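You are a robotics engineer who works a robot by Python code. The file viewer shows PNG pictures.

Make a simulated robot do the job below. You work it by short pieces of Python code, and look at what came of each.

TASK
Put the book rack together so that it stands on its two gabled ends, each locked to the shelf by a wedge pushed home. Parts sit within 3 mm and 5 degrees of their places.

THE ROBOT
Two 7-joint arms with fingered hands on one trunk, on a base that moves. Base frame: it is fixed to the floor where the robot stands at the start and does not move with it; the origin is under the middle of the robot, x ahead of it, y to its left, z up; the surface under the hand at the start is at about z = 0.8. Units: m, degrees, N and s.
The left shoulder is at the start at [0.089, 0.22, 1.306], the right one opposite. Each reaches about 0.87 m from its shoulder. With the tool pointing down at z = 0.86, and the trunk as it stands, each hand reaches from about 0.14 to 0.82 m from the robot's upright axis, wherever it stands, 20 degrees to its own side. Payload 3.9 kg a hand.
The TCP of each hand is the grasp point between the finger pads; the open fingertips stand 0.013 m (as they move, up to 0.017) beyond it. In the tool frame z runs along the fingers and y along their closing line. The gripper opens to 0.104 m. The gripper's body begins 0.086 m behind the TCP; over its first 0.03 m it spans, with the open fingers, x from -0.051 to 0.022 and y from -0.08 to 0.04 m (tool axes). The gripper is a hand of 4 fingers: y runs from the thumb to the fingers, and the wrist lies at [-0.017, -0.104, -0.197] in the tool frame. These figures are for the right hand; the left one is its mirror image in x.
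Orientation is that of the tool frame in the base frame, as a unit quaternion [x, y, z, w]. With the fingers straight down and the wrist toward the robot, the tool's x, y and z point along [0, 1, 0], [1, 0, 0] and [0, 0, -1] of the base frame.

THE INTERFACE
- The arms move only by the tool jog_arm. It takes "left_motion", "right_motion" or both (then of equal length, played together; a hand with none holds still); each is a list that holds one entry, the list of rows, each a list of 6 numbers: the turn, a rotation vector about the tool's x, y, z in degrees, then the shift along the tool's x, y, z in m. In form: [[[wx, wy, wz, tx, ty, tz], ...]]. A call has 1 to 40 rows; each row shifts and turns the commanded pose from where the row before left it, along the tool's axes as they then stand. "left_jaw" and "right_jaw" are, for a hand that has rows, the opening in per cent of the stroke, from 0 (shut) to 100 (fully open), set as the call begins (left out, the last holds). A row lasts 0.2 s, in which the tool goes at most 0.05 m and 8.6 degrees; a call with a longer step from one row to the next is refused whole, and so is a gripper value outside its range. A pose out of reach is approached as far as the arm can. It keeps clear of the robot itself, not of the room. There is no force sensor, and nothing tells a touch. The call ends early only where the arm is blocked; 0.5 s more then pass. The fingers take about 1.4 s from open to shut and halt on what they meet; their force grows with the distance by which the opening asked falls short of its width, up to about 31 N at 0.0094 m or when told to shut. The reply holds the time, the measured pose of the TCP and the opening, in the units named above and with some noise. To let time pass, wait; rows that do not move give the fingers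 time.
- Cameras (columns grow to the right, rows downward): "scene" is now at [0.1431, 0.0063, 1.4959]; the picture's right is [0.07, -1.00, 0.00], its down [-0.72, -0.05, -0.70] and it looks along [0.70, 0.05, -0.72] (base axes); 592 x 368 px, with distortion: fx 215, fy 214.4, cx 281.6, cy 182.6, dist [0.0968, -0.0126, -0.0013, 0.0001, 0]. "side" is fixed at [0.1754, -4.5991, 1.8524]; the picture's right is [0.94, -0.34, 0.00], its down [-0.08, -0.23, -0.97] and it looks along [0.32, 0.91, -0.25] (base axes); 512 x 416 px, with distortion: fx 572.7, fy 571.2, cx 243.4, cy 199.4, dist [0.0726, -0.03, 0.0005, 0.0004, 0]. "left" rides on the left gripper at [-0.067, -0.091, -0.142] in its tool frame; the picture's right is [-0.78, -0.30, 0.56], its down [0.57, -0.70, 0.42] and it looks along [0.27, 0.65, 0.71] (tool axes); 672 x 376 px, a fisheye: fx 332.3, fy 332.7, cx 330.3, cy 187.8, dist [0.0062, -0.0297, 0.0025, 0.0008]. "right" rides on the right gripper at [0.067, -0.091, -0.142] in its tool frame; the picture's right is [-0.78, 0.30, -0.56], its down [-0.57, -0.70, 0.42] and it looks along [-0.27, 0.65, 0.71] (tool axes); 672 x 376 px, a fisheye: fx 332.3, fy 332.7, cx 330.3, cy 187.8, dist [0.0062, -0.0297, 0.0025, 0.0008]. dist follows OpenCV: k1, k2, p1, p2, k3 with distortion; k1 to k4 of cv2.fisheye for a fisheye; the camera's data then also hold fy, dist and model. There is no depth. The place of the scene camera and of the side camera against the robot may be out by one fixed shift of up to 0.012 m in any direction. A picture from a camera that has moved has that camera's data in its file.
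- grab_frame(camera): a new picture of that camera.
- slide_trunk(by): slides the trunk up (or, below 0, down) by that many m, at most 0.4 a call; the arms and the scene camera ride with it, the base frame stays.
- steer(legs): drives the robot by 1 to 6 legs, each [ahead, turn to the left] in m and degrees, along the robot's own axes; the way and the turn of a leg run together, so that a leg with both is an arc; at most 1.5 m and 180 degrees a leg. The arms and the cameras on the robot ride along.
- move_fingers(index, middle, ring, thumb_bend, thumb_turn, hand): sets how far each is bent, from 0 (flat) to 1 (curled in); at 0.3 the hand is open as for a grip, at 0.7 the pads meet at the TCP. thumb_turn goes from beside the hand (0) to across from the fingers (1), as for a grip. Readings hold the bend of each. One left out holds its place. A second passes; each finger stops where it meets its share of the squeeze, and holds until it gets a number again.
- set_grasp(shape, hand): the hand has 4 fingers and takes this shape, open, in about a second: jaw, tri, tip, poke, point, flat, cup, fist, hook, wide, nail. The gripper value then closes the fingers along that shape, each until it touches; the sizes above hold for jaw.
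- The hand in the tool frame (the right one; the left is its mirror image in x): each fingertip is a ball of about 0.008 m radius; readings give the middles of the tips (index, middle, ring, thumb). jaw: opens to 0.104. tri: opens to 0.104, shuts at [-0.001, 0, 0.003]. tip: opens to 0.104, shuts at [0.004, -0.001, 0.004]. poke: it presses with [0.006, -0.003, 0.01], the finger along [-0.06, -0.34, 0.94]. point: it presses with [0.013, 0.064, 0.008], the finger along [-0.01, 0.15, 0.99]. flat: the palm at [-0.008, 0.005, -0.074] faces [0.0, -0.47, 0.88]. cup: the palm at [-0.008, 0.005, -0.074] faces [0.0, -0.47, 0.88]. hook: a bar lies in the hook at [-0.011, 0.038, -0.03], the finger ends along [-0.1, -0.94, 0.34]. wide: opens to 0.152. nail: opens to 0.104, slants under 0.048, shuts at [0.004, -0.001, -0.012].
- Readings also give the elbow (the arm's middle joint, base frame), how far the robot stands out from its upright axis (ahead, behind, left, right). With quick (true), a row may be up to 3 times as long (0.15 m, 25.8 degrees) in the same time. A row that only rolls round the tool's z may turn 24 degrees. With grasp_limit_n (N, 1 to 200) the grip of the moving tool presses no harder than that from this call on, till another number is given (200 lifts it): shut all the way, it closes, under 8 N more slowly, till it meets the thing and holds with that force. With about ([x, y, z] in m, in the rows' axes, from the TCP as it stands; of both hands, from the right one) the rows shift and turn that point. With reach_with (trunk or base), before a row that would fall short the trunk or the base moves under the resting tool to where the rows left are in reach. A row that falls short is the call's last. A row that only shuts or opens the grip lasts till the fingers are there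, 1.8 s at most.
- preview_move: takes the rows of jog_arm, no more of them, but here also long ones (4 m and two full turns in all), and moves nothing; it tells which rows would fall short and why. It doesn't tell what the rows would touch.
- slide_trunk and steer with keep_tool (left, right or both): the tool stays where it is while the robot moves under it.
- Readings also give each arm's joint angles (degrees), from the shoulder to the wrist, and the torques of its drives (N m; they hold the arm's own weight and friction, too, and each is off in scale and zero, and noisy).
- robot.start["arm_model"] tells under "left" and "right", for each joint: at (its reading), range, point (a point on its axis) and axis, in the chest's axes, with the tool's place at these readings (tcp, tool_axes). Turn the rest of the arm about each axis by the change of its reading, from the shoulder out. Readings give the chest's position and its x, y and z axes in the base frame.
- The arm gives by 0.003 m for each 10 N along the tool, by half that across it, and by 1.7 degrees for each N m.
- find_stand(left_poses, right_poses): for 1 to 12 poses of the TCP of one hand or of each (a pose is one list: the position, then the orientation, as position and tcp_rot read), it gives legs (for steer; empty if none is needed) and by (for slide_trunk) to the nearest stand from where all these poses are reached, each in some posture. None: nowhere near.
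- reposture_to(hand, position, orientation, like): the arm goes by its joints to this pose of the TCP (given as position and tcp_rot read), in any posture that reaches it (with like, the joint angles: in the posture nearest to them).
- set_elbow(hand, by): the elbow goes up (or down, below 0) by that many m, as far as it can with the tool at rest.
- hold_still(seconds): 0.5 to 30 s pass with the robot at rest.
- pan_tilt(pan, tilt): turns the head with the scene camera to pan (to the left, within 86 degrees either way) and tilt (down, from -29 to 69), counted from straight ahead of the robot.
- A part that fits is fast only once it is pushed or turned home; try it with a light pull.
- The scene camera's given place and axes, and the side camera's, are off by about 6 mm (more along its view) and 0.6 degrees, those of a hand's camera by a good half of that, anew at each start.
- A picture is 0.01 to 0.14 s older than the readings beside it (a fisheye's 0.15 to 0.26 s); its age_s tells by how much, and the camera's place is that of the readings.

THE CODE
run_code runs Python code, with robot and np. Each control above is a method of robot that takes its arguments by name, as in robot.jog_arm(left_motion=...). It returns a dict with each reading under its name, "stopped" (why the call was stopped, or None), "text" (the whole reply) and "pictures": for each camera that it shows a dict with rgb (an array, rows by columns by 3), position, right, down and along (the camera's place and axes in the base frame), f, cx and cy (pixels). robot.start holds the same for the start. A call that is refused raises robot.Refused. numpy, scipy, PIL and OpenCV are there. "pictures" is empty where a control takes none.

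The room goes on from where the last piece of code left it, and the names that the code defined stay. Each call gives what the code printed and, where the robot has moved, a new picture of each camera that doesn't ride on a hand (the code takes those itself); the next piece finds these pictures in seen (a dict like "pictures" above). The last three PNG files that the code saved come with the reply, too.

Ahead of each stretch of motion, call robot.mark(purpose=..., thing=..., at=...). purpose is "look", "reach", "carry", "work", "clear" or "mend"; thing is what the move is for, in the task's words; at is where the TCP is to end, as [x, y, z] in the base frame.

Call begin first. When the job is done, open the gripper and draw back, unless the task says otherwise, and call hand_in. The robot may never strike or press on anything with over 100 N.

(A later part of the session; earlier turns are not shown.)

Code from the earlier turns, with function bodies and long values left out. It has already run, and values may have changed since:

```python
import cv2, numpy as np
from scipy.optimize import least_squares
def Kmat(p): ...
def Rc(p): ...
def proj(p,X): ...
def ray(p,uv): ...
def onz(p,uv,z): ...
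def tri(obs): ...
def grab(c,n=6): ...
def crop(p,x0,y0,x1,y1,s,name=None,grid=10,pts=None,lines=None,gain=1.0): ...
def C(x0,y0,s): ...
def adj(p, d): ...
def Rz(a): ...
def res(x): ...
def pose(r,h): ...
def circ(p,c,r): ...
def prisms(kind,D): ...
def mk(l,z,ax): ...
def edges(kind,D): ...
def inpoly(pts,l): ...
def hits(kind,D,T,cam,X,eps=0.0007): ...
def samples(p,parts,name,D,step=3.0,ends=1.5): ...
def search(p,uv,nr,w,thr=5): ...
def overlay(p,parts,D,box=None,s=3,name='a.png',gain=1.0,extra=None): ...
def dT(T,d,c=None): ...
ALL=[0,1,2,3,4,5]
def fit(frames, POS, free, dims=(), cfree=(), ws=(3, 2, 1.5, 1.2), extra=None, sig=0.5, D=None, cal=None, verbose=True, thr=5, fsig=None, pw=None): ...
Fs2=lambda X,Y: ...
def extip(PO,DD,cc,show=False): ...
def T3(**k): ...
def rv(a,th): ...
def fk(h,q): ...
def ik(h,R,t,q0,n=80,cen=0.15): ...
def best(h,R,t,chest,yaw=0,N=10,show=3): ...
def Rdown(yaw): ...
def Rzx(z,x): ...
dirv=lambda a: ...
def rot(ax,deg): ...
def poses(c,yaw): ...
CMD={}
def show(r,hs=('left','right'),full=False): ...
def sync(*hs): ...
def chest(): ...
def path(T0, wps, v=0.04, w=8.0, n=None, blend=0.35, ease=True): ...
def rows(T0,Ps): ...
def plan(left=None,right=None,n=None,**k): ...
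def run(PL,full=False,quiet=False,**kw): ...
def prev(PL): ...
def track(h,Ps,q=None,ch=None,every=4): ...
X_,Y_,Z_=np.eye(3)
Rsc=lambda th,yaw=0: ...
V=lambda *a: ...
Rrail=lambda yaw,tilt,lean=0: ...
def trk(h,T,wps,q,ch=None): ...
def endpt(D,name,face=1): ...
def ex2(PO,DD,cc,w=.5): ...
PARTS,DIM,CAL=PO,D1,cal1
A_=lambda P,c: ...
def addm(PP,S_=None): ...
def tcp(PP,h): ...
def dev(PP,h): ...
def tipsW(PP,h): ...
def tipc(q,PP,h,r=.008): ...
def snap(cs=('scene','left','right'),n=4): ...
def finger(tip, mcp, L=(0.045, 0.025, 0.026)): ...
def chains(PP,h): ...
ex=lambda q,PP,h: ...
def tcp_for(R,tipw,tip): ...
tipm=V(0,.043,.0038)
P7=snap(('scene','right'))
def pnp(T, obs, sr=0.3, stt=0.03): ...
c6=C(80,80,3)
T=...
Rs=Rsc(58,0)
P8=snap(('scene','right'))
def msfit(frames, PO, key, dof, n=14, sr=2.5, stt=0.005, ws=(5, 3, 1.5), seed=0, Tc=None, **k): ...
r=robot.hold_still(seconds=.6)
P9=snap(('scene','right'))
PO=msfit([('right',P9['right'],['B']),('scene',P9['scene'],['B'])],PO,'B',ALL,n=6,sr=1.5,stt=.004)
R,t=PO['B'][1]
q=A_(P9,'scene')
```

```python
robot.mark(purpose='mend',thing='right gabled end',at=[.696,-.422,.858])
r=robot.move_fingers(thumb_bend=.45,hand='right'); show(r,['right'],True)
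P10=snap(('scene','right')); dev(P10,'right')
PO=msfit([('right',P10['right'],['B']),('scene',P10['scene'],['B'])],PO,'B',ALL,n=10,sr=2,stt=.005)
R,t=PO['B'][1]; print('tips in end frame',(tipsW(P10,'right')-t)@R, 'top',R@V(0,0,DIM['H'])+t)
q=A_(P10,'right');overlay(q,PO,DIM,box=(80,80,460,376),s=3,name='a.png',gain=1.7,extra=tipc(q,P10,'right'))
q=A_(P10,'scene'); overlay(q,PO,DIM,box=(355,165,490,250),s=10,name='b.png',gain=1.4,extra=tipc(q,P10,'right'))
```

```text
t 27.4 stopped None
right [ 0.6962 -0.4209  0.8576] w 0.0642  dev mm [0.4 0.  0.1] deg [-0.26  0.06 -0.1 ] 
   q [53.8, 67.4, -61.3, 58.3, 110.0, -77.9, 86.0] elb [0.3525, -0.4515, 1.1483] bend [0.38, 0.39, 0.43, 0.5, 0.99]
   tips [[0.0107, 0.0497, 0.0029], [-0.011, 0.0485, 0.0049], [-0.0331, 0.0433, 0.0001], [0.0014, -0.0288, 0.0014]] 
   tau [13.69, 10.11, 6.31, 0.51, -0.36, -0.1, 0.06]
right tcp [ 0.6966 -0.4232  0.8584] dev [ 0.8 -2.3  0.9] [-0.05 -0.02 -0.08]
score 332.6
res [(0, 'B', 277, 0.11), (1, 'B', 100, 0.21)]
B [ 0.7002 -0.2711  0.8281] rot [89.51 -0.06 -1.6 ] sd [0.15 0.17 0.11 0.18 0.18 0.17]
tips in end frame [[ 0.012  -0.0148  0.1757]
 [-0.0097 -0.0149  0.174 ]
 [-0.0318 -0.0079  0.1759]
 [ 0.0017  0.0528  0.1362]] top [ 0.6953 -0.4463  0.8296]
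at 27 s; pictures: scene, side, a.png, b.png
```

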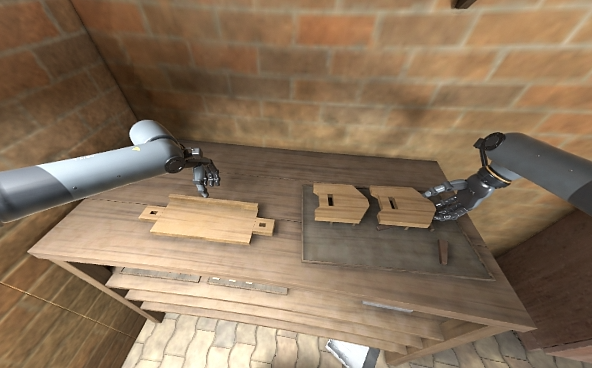

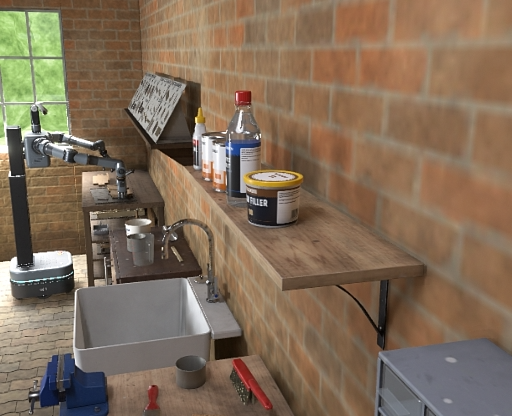

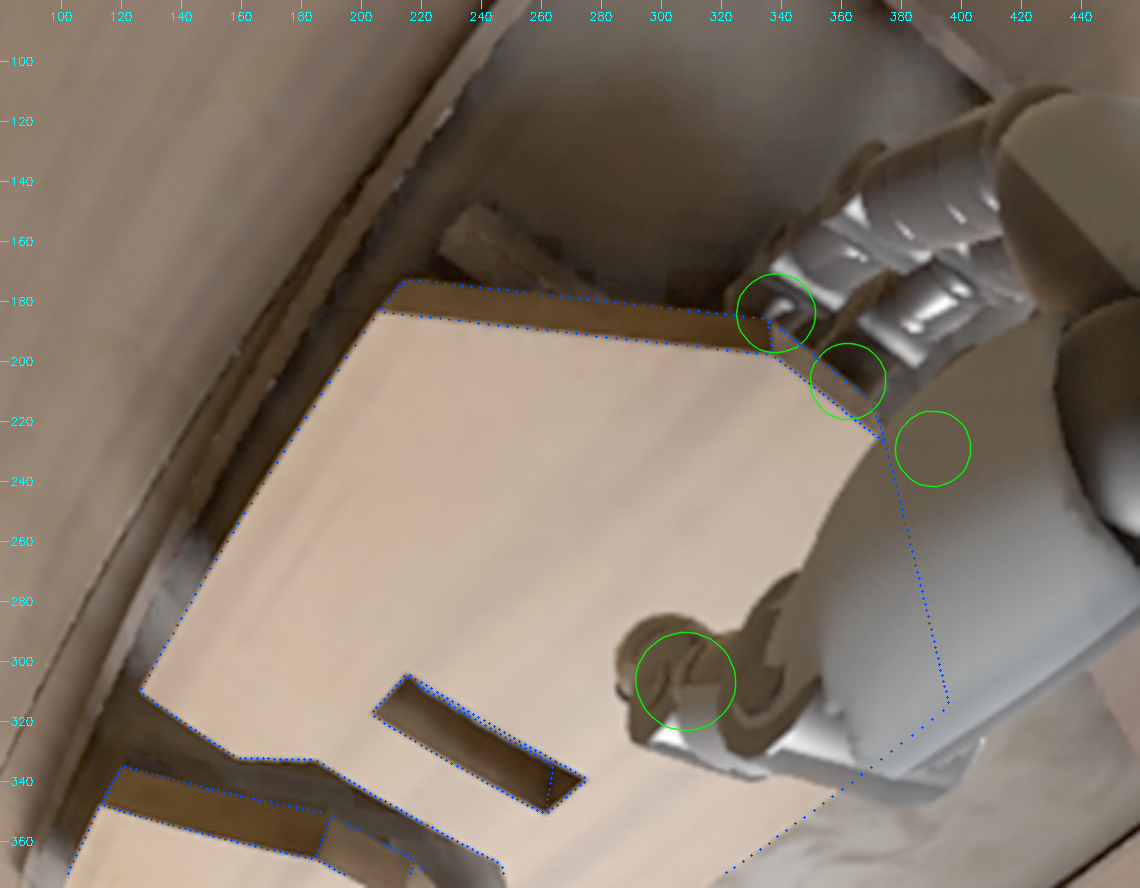

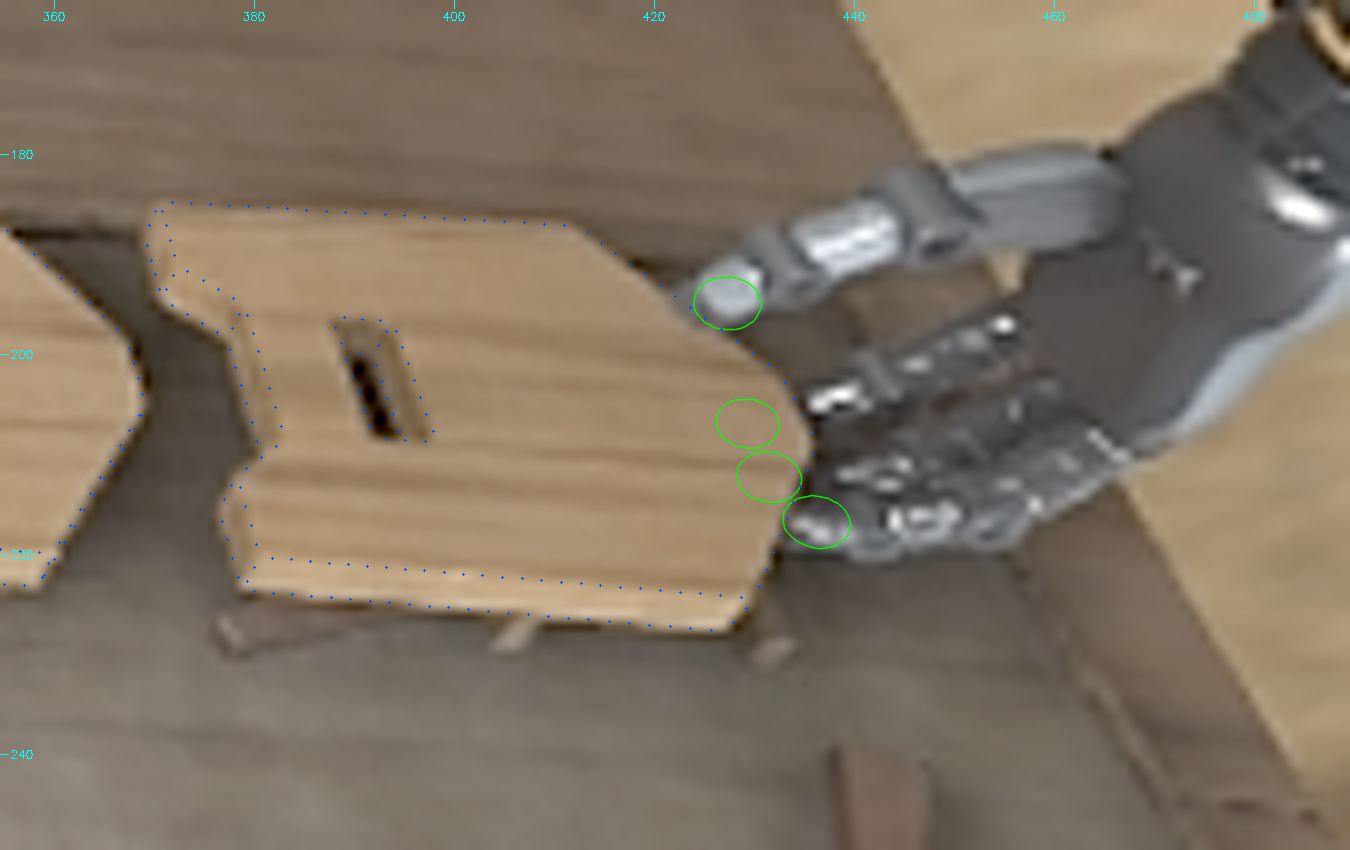

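```python
robot.mark(purpose='reach',thing='right gabled end',at=[.696,-.41,.86])
tipm=V(0,.049,.004); Rs=Rsc(55,-1)
run(plan(right=[(Rs,tcp_for(Rs,V(.6953,-.4445,.8132),tipm)),(Rs,tcp_for(Rs,V(.6953,-.4345,.8135),tipm))],v=.004),full=True)
def chkB(PP,key='B',h='right',n=6,sr=1.5,stt=.003,box=(80,80,460,376),sbox=(355,150,490,250)):
    global PO
    dev(PP,h)
    PO=msfit([(h,PP[h],[key]),('scene',PP['scene'],[key])],PO,key,ALL,n=n,sr=sr,stt=stt)
    R,t=PO[key][1]; print('tips world',tipsW(PP,h),'\ntips in end frame',(tipsW(PP,h)-t)@R, 'top',R@V(0,0,DIM['H'])+t)
    q=A_(PP,h);overlay(q,{key:PO[key]},DIM,box=box,s=3,name='a.png',gain=1.7,extra=tipc(q,PP,h))
    q=A_(PP,'scene'); overlay(q,{key:PO[key]},DIM,box=sbox,s=8,name='b.png',gain=1.4,extra=tipc(q,PP,h))
P11=snap(('scene','right')); chkB(P11)
```

```text
t 29.1 stopped None
right [ 0.6956 -0.4116  0.8575] w 0.0652  dev mm [-0.1 -1.9  1.6] deg [-0.33 -0.03 -0.18] 
   q [53.4, 69.9, -62.6, 65.7, 107.2, -75.0, 92.5] elb [0.3396, -0.4578, 1.156] bend [0.38, 0.39, 0.44, 0.5, 0.99]
   tips [[0.0107, 0.0497, 0.0029], [-0.011, 0.0485, 0.0049], [-0.0335, 0.0426, 0.0007], [0.0017, -0.03, 0.0008]] 
   tau [13.7, 8.74, 7.3, 0.79, 0.01, -0.05, -0.01]
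right tcp [ 0.6946 -0.4128  0.8568] dev [-1.1 -3.2  0.9] [-0.4  -0.01 -0.14]
score 326.8
res [(0, 'B', 275, 0.11), (1, 'B', 99, 0.35)]
B [ 0.7    -0.2696  0.8238] rot [86.28  0.01 -1.95] sd [0.15 0.17 0.11 0.18 0.16 0.16]
tips world [[ 0.7048 -0.4395  0.8147]
 [ 0.6831 -0.4367  0.8145]
 [ 0.6606 -0.4363  0.8217]
 [ 0.6967 -0.3949  0.8808]] 
tips in end frame [[ 0.0106 -0.0202  0.1686]
 [-0.0111 -0.0202  0.1666]
 [-0.0336 -0.013   0.1674]
 [ 0.001   0.0488  0.1287]] top [ 0.694  -0.4445  0.8352]
at 29 s; pictures: scene, side, a.png, b.png
```

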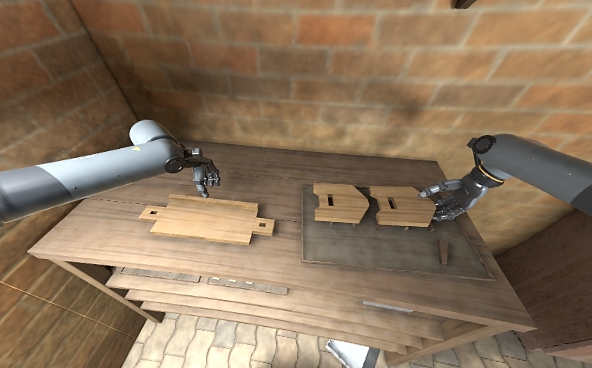

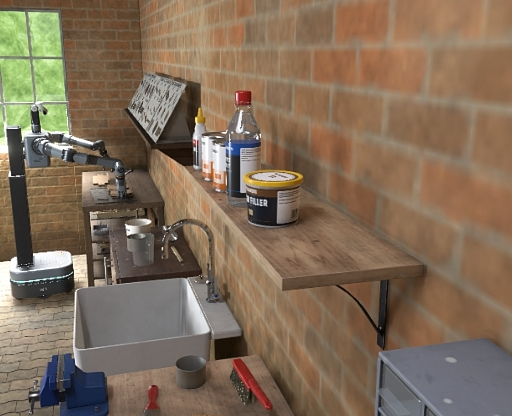

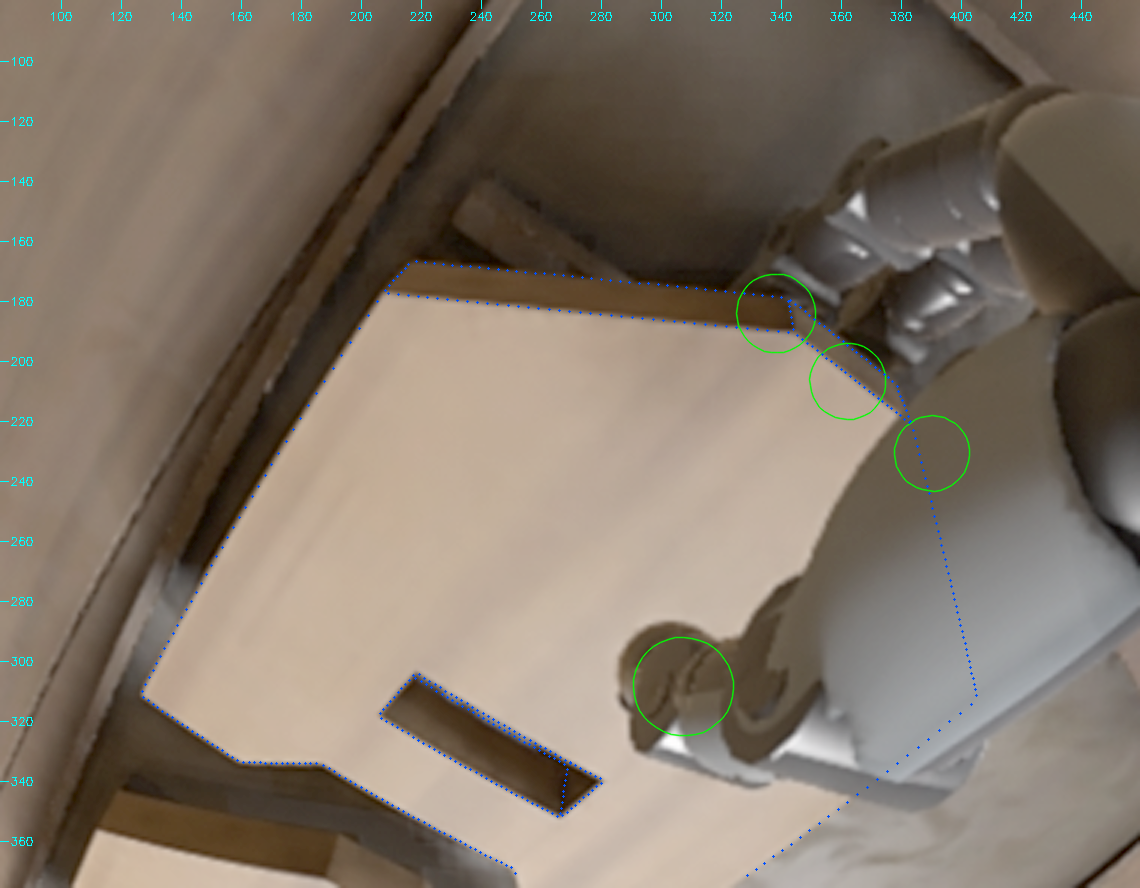

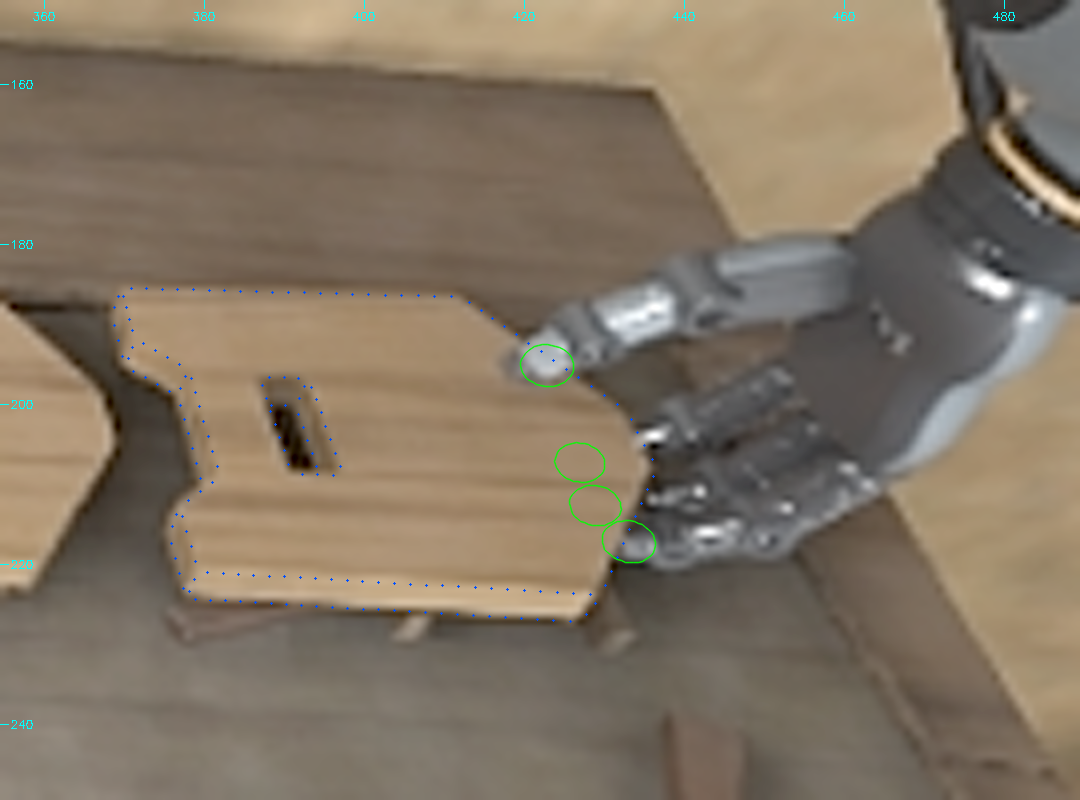

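```python
Rs=Rsc(62,-1.5)
run(plan(right=[(Rsc(58,-1.3),tcp_for(Rsc(58,-1.3),V(.6955,-.4365,.8315),tipm)),(Rs,tcp_for(Rs,V(.6958,-.421,.832),tipm))],v=.006),full=True)
PO['B']=('end',dT(PO['B'][1],V(np.radians(-7),0,0,0,.002,0),V(.69,-.345,.82)))
P12=snap(('scene','right')); chkB(P12,n=10,sr=2,stt=.004)
```

```text
t 31.1 stopped None
right [ 0.6963 -0.4049  0.8789] w 0.069  dev mm [-0.  -3.4  1.8] deg [-0.15  0.06  0.07] 
   q [54.1, 69.7, -61.0, 62.0, 114.5, -78.0, 88.5] elb [0.346, -0.4564, 1.1574] bend [0.36, 0.38, 0.43, 0.5, 0.99]
   tips [[0.012, 0.0544, 0.0022], [-0.0104, 0.0488, 0.0049], [-0.0328, 0.043, 0.0011], [0.0017, -0.03, 0.0008]] 
   tau [14.83, 7.61, 7.9, 1.51, 0.62, -0.23, -0.07]
right tcp [ 0.6963 -0.406   0.8781] dev [-0.  -4.4  1. ] [-0.18  0.08 -0.01]
score 257.0
res [(0, 'B', 235, 0.15), (1, 'B', 105, 0.22)]
B [ 0.7112 -0.2566  0.8174] rot [80.31  1.79 -4.66] sd [0.13 0.22 0.15 0.36 0.24 0.21]
tips world [[ 0.7076 -0.43    0.8291]
 [ 0.6853 -0.4244  0.8328]
 [ 0.6629 -0.4244  0.8397]
 [ 0.6984 -0.3912  0.9042]] 
tips in end frame [[ 0.0101 -0.0173  0.1727]
 [-0.0126 -0.0137  0.1695]
 [-0.0352 -0.0078  0.1723]
 [-0.0046  0.0627  0.1478]] top [ 0.6981 -0.4289  0.8469]
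at 31 s; pictures: scene, side, a.png, b.png
```

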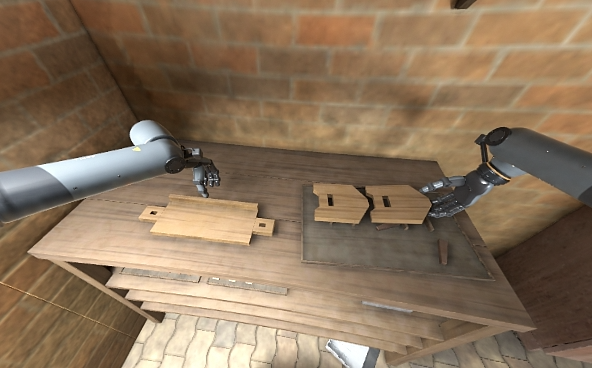

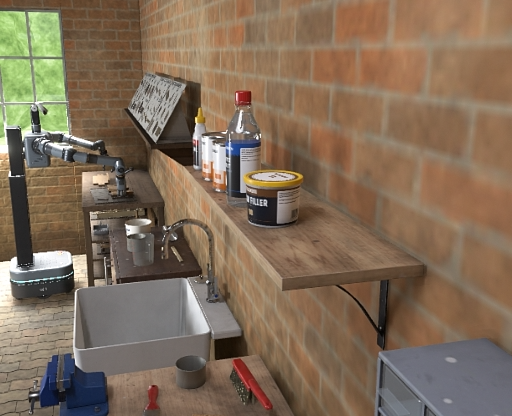

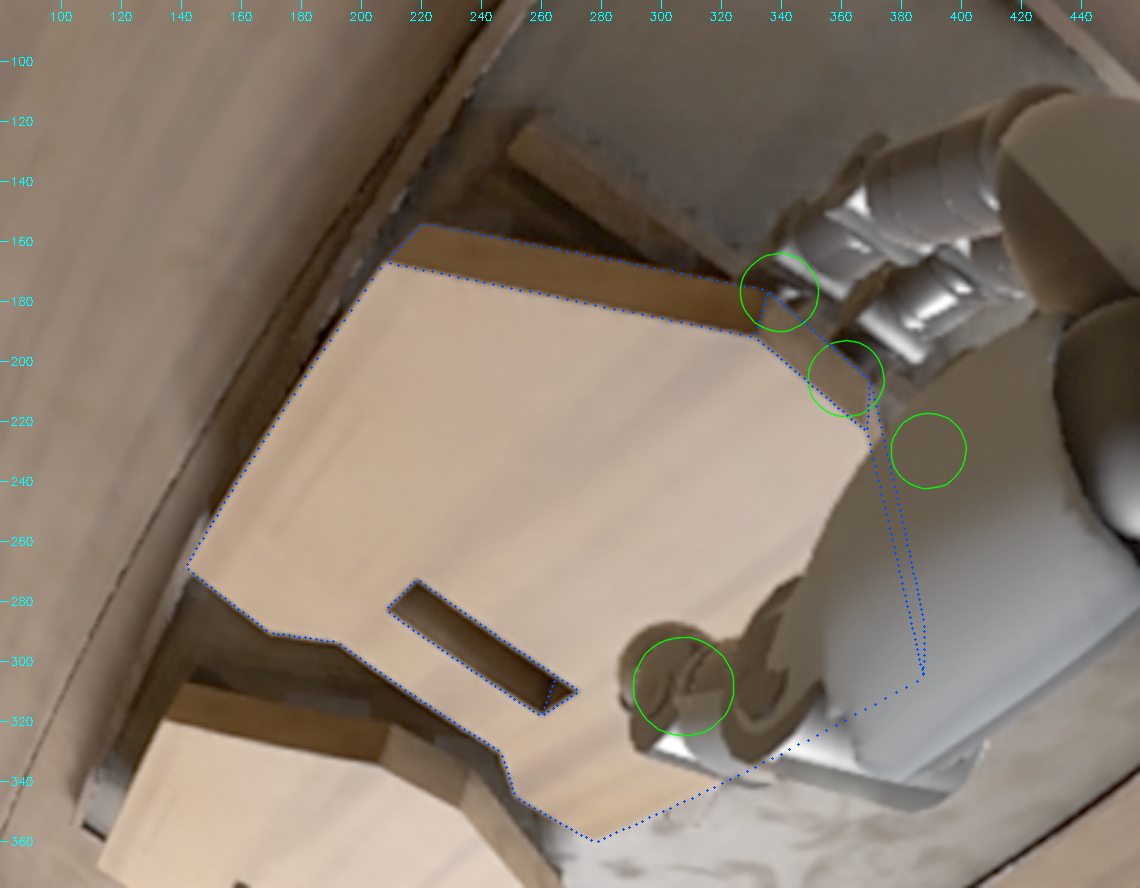

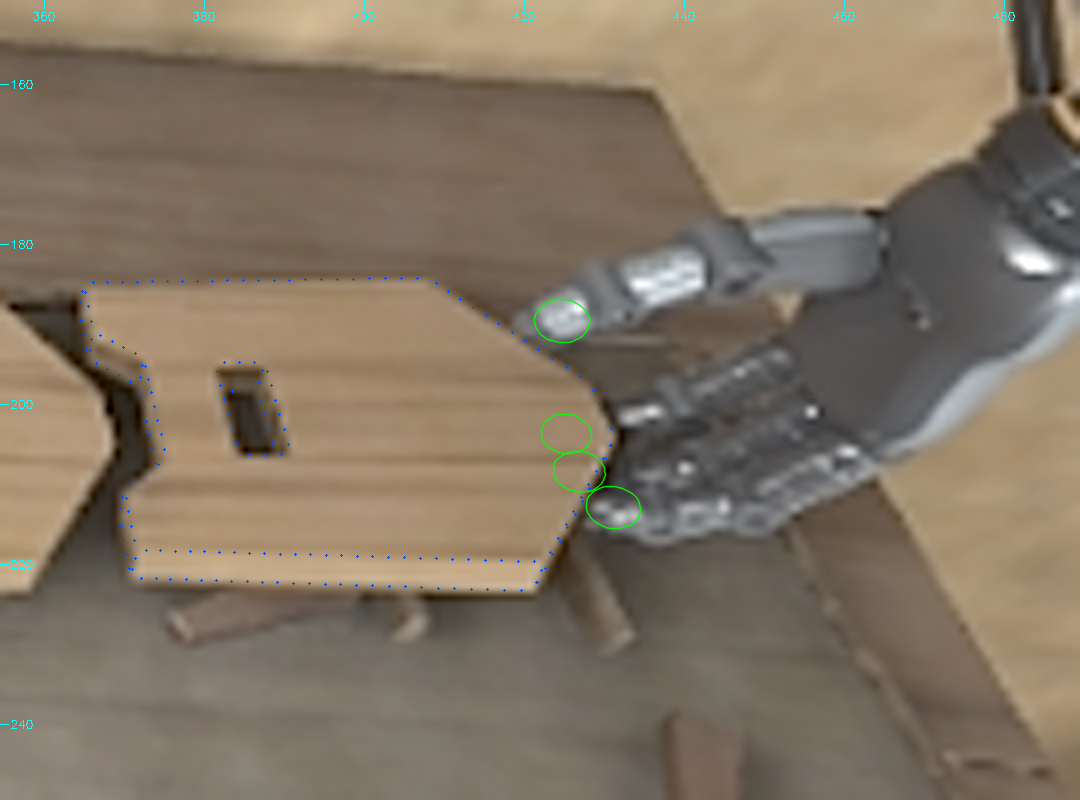

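```python
R0,t0=CMD['right']
run(plan(right=[(Rsc(58,-3),t0+V(.001,-.001,.004))],v=.004),quiet=True)
r=robot.move_fingers(index=.58,middle=.58,ring=.38,hand='right'); show(r,['right'],True)
PO['B']=('end',dT(PO['B'][1],V(np.radians(-9),0,0,0,.006,0),V(.71,-.256,.808)))
P13=snap(('scene','right')); chkB(P13,n=12,sr=2.5,stt=.005)
```

```text
t 33.3 stopped None
right [ 0.6977 -0.4024  0.8813] w 0.0321  dev mm [0.4 0.1 0.2] deg [ 0.15 -0.03 -0.03] 
   q [54.5, 71.9, -62.2, 67.4, 111.5, -75.7, 94.1] elb [0.3366, -0.4605, 1.1646] bend [0.64, 0.54, 0.38, 0.5, 0.99]
   tips [[0.0071, 0.0173, 0.0028], [-0.0106, 0.0292, 0.0031], [-0.0335, 0.0485, 0.0008], [0.0011, -0.0292, 0.0006]] 
   tau [15.77, 10.5, 8.76, 0.06, -0.33, 0.08, -0.01]
right tcp [ 0.6985 -0.403   0.8805] dev [ 1.2 -0.5 -0.6] [ 0.11  0.   -0.06]
score 307.9
res [(0, 'B', 272, 0.14), (1, 'B', 94, 0.2)]
B [ 0.711  -0.2522  0.8116] rot [66.66 -0.09 -4.25] sd [0.08 0.11 0.1  0.21 0.25 0.21]
tips world [[ 0.7053 -0.4102  0.8644]
 [ 0.6873 -0.4152  0.8541]
 [ 0.6638 -0.4262  0.8389]
 [ 0.7005 -0.3872  0.905 ]] 
tips in end frame [[ 0.0061 -0.0142  0.1659]
 [-0.0115 -0.0261  0.1678]
 [-0.0342 -0.045   0.1734]
 [-0.0003  0.0321  0.1613]] top [ 0.699  -0.4127  0.8811]
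at 33 s; pictures: scene, side, a.png, b.png
```

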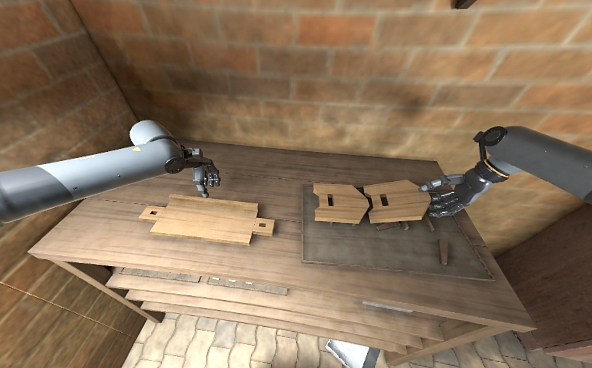

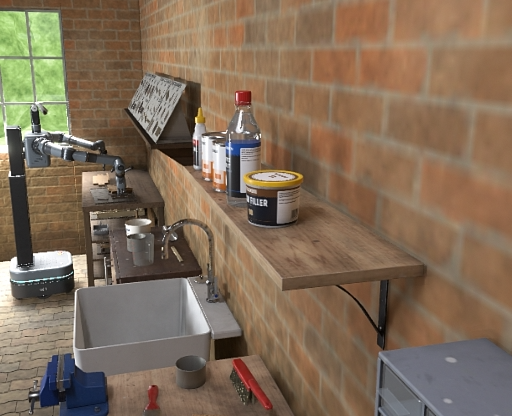

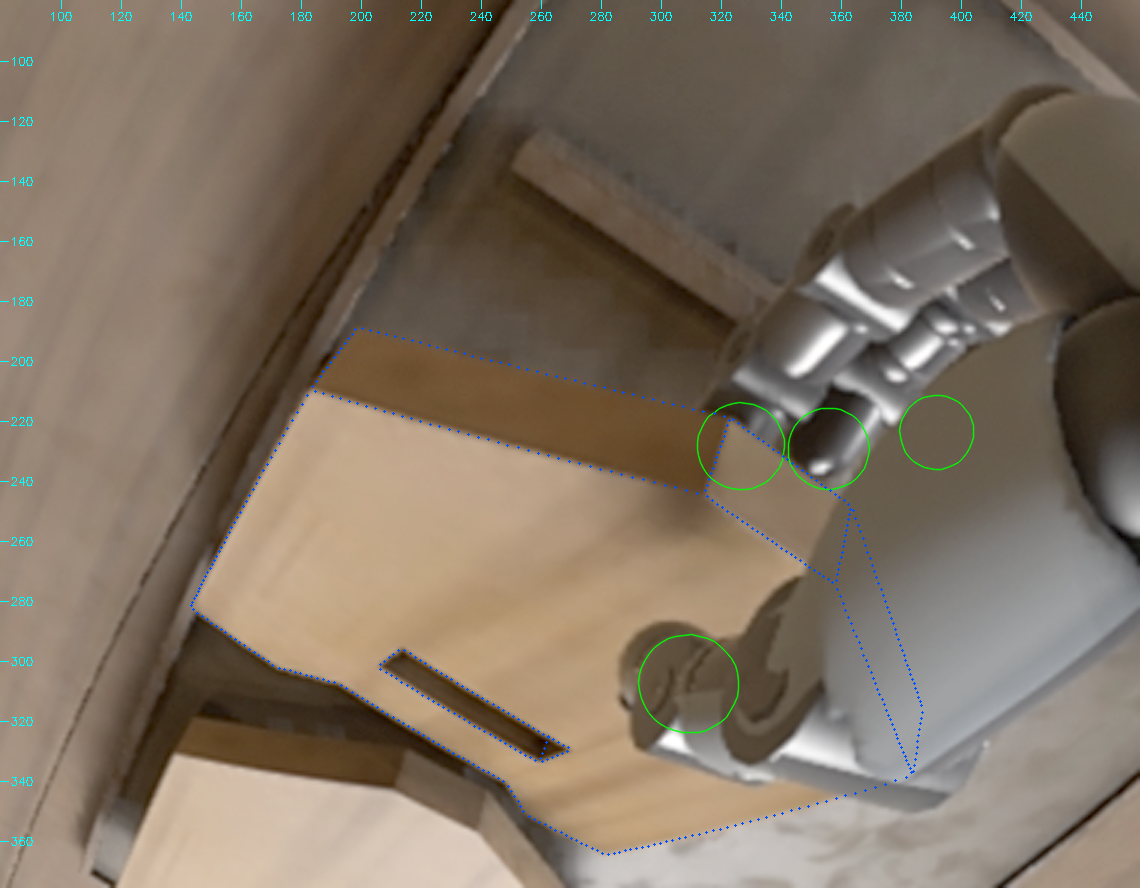

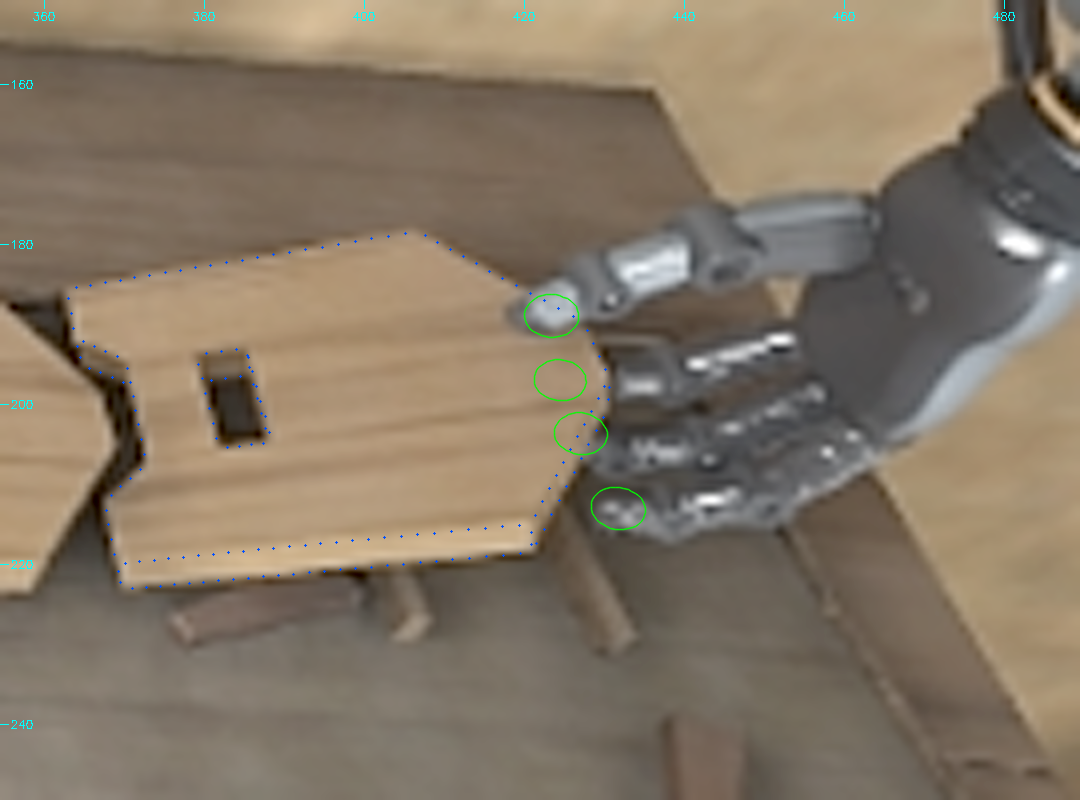

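```python
r=robot.move_fingers(index=.66,middle=.66,thumb_bend=.66,hand='right'); show(r,['right'],True)
P14=snap(('scene','right')); chkB(P14,n=8,sr=1.5,stt=.003)
```

```text
t 34.9 stopped None
right [ 0.6978 -0.402   0.8815] w 0.0157  dev mm [0.5 0.5 0.4] deg [ 0.21 -0.03 -0.03] 
   q [54.5, 71.9, -62.2, 67.3, 111.6, -75.8, 94.0] elb [0.3391, -0.4617, 1.1623] bend [0.68, 0.68, 0.38, 0.64, 1.0]
   tips [[0.0083, 0.0107, 0.0043], [-0.0113, 0.0113, 0.0023], [-0.0335, 0.0485, 0.0008], [0.0, -0.0196, 0.0043]] 
   tau [15.55, 10.29, 8.8, -0.45, -0.41, -0.03, -0.05]
right tcp [ 0.6987 -0.4027  0.8808] dev [ 1.4 -0.2 -0.4] [ 0.2   0.01 -0.06]
score 320.2
res [(0, 'B', 287, 0.15), (1, 'B', 96, 0.15)]
B [ 0.7112 -0.2471  0.8119] rot [66.08 -0.03 -4.39] sd [0.08 0.11 0.1  0.22 0.23 0.2 ]
tips world [[ 0.7069 -0.4051  0.8694]
 [ 0.6872 -0.4061  0.8699]
 [ 0.6639 -0.4257  0.8391]
 [ 0.6995 -0.3887  0.8951]] 
tips in end frame [[ 0.0078 -0.0115  0.1676]
 [-0.0117 -0.0119  0.1701]
 [-0.0335 -0.0488  0.1772]
 [-0.0008  0.0185  0.1637]] top [ 0.6989 -0.4068  0.883 ]
at 35 s; pictures: scene, side, a.png, b.png
```

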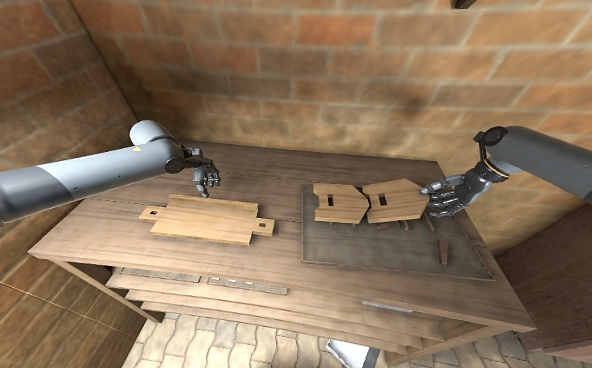

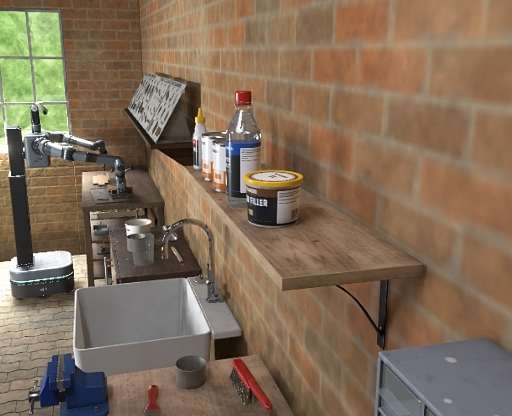

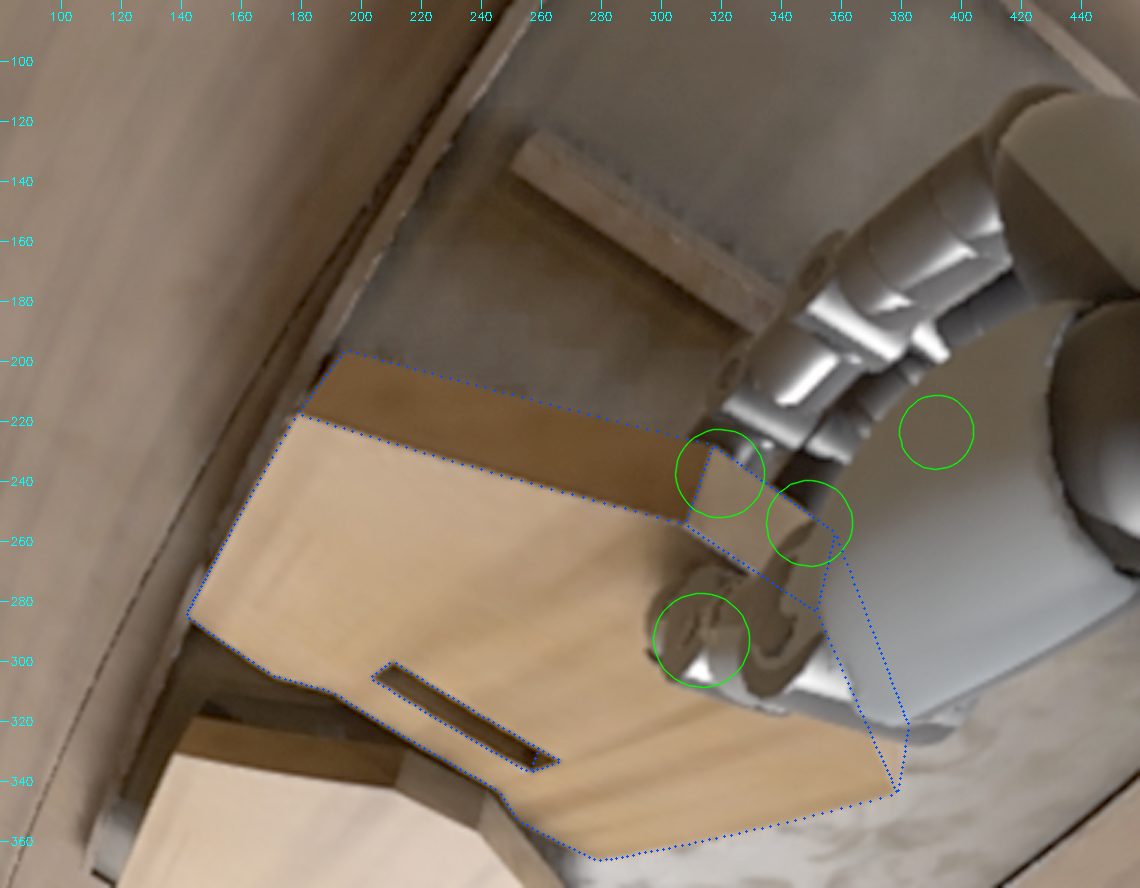

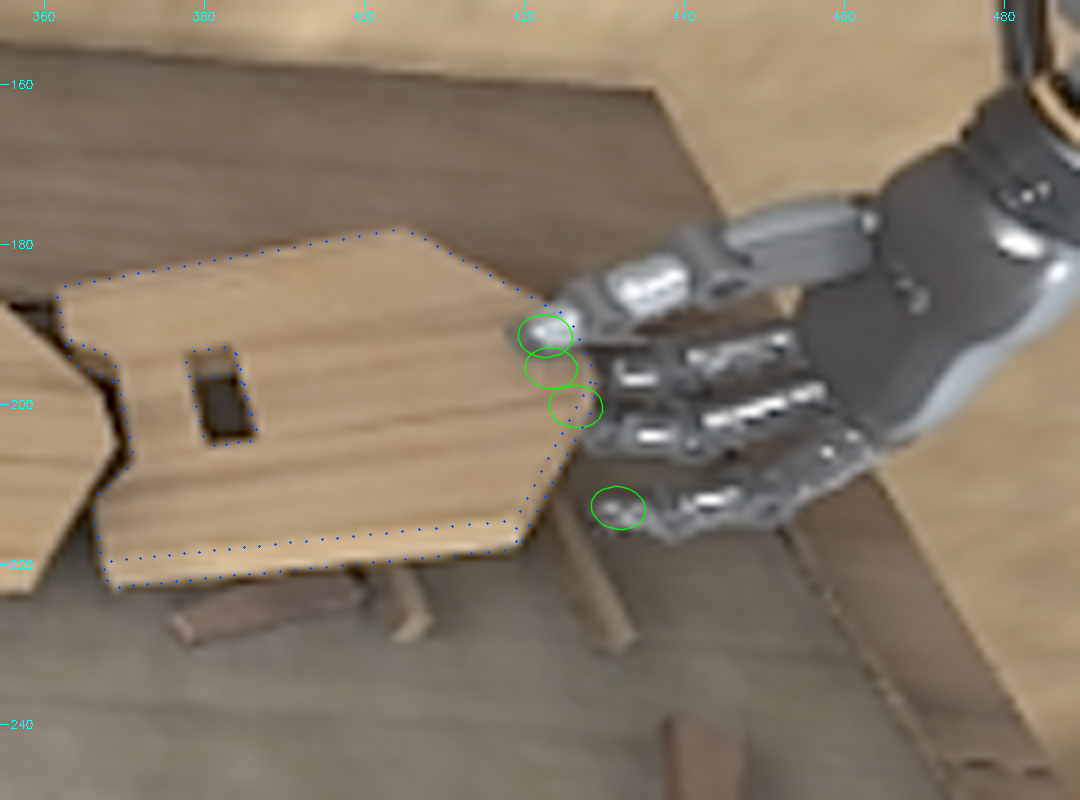

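```python
def mul(a,b): return (a[0]@b[0],a[0]@b[1]+a[1])
def inv(a): return (a[0].T,-a[0].T@a[1])
def standup(key,h,shift,a_end=90,extra_rot=0,n=16,dz=0.0):
    R,t=PO[key][1]; piv=R@V(0,-DIM['ET']/2,0)+t; ax=R[:,0].copy(); ax[2]=0; ax/=np.linalg.norm(ax)
    a0=np.degrees(np.arcsin(R[2,2])); Rh,th=CMD[h]; out=[]
    sp=np.ones(n); sp[[0,-1]]=.35; sp[[1,-2]]=.75
    for u in np.cumsum(sp)/sp.sum():
        G=rot(ax,-(a_end-a0)*u); s=np.array(shift)*min(1,u*1.6)+Z_*dz*u
        out.append((rot(ax,extra_rot*u)@G@Rh,piv+G@(th-piv)+s))
    return out,(G@R,piv+G@(t-piv)+s)
Ps,TB=standup('B','right',V(0,-.033,0),90,7,n=16)
print(Ps[-1],TB)
robot.mark(purpose='carry',thing='right gabled end',at=Ps[-1][1].round(3).tolist())
prev({'right':Ps})
run({'right':Ps[:8]},full=True)
P15=snap(('scene','right'))
PO['B']=('end',mul(mul(tcp(P15,'right'),inv(tcp(P14,'right'))),PO['B'][1]))
chkB(P15,n=8,sr=1.5,stt=.003,sbox=(345,130,490,240))
```

```text
(array([[ 0.9977, -0.0637, -0.022 ],
       [-0.0641, -0.9978, -0.0173],
       [-0.0209,  0.0186, -0.9996]]), array([ 0.7097, -0.2746,  0.9744])) (array([[ 0.9971,  0.0761, -0.0002],
       [-0.0761,  0.9971,  0.    ],
       [ 0.0002, -0.    ,  1.    ]]), array([ 0.7117, -0.2748,  0.8037]))
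every row is in reach
right fingertips at the last pose, as now bent (base frame): [[0.718, -0.286, 0.971], [0.699, -0.285, 0.973], [0.673, -0.321, 0.975], [0.711, -0.256, 0.97]]
t 36.9 stopped None
right [ 0.7029 -0.3615  0.9518] w 0.0157  dev mm [0.5 0.8 0.1] deg [ 0.11 -0.04 -0.32] 
   q [67.6, 74.6, -69.4, 90.6, 86.3, -88.1, 124.1] elb [0.3472, -0.4536, 1.2091] bend [0.64, 0.64, 0.38, 0.66, 1.0]
   tips [[0.0087, 0.0147, 0.0044], [-0.0112, 0.0162, 0.0051], [-0.0335, 0.0485, 0.0008], [-0.0008, -0.0143, 0.0032]] 
   tau [16.14, 7.55, 9.99, -0.72, -1.04, -0.03, 0.01]
right tcp [ 0.7036 -0.3625  0.9529] dev [ 1.2 -0.2  1.2] [-0.02  0.06 -0.26]
score 156.6
res [(0, 'B', 174, 0.28), (1, 'B', 65, 0.33)]
B [ 0.7099 -0.2646  0.8173] rot [35.92  1.88 -5.57] sd [0.19 0.24 0.15 0.34 0.41 0.61]
tips world [[ 0.7115 -0.3738  0.9419]
 [ 0.6916 -0.3736  0.9408]
 [ 0.6673 -0.4026  0.9295]
 [ 0.7037 -0.3484  0.9569]] 
tips in end frame [[ 0.0081 -0.0145  0.1649]
 [-0.0117 -0.0169  0.1645]
 [-0.0326 -0.0493  0.1731]
 [-0.0026  0.0139  0.1623]] top [ 0.7045 -0.3674  0.9591]
at 37 s; pictures: scene, side, a.png, b.png
```

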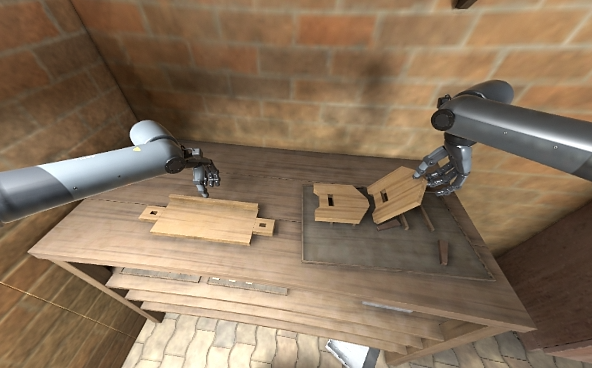

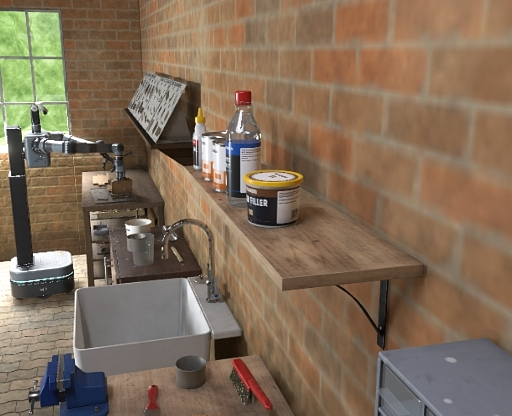

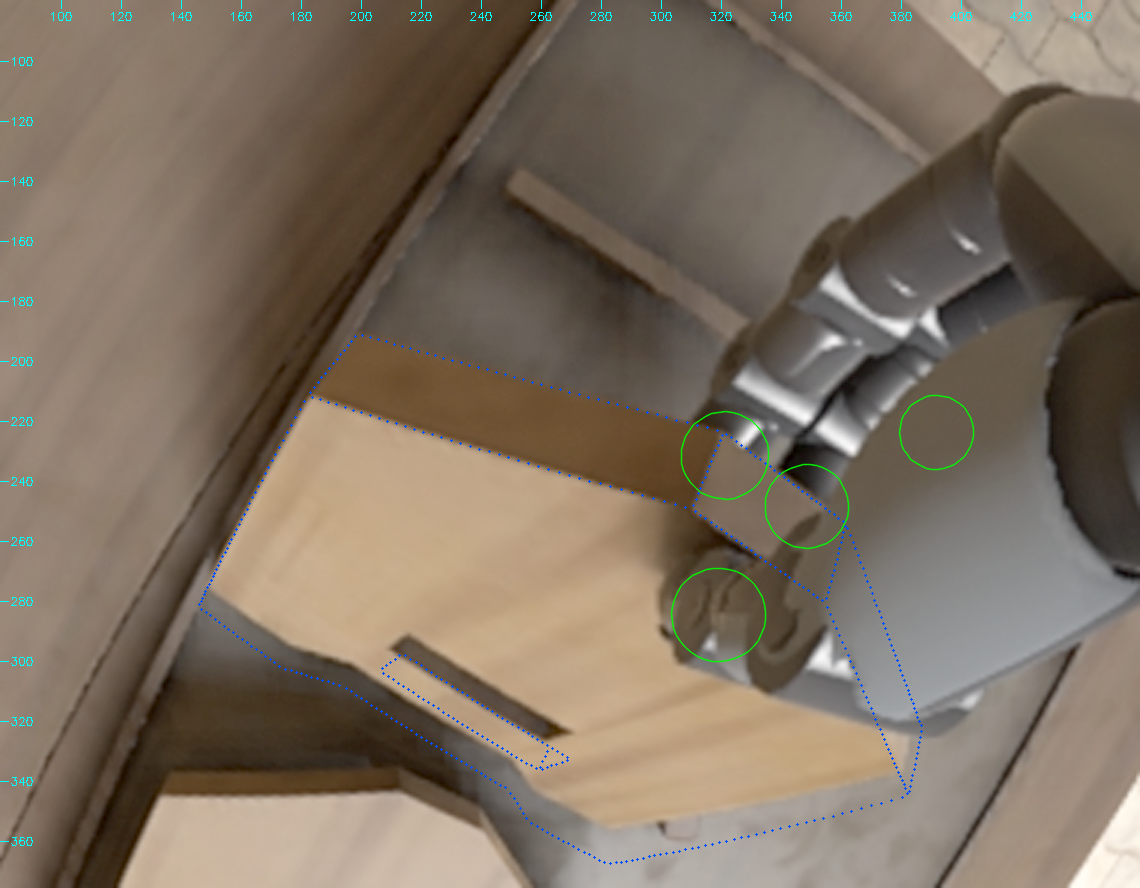

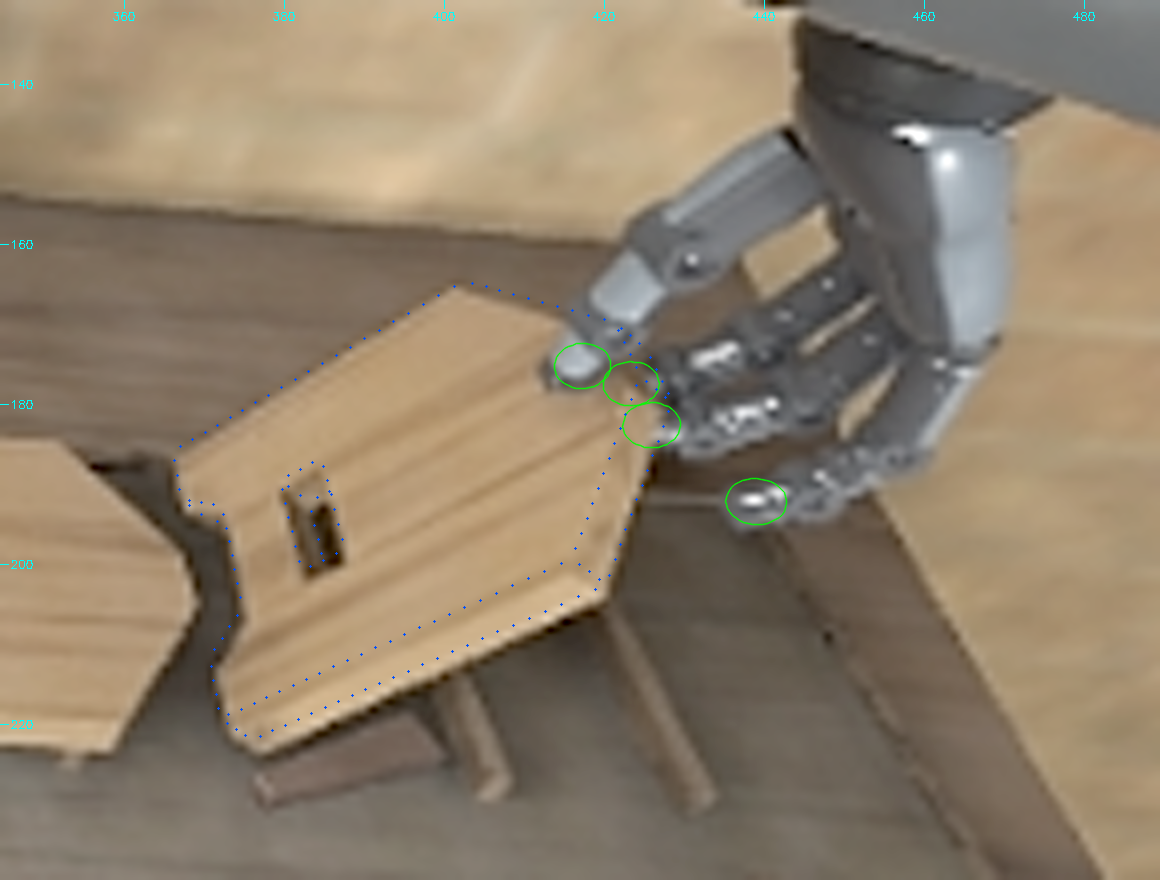

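```python
run({'right':Ps[8:]},full=True)
P16=snap(('scene','right'))
PO['B']=('end',TB)
def chkB(PP,key='B',h='right',n=6,sr=1.5,stt=.003,box=(80,80,460,376),sbox=(355,150,490,250),cs=None,dof=ALL):
    global PO
    dev(PP,h)
    PO=msfit([(c,PP[c],[key]) for c in (cs or (h,'scene'))],PO,key,dof,n=n,sr=sr,stt=stt,Tc=tcp(PP,h)[1])
    R,t=PO[key][1]; print('tips world',tipsW(PP,h),'\ntips in end frame',(tipsW(PP,h)-t)@R, 'top',R@V(0,0,DIM['H'])+t)
    q=A_(PP,h);overlay(q,{key:PO[key]},DIM,box=box,s=3,name='a.png',gain=1.5,extra=tipc(q,PP,h))
    q=A_(PP,'scene'); overlay(q,{key:PO[key]},DIM,box=sbox,s=8,name='b.png',gain=1.3,extra=tipc(q,PP,h))
chkB(P16,n=10,sr=1.5,stt=.002,sbox=(325,120,460,240))
```

```text
t 39.0 stopped None
right [ 0.7105 -0.2743  0.975 ] w 0.0156  dev mm [0.8 0.3 0.6] deg [-0.12 -0.08 -0.12] 
   q [83.4, 55.5, -85.0, 90.8, 74.3, -109.4, 143.3] elb [0.4217, -0.3718, 1.2174] bend [0.64, 0.63, 0.38, 0.66, 1.0]
   tips [[0.0087, 0.0147, 0.0044], [-0.0112, 0.0162, 0.0051], [-0.0335, 0.0485, 0.0008], [-0.0008, -0.0143, 0.0032]] 
   tau [17.9, 6.35, 8.94, -1.07, -1.53, -0.46, 0.1]
right tcp [ 0.711  -0.275   0.9752] dev [ 1.3 -0.4  0.7] [-0.1  -0.11 -0.09]
score 246.7
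res [(0, 'B', 282, 0.15), (1, 'B', 57, 0.8)]
B [ 0.7123 -0.269   0.8046] rot [ 3.03 -0.28 -3.17] sd [0.08 0.12 0.1  0.24 0.14 0.33]
tips world [[ 0.7186 -0.2903  0.9709]
 [ 0.6986 -0.2905  0.9706]
 [ 0.6744 -0.3212  0.976 ]
 [ 0.711  -0.2607  0.9717]] 
tips in end frame [[ 0.0083 -0.012   0.1671]
 [-0.0117 -0.0134  0.167 ]
 [-0.0342 -0.045   0.1742]
 [-0.0009  0.0171  0.1664]] top [ 0.7109 -0.2783  0.9796]
at 39 s; pictures: scene, side, a.png, b.png
```

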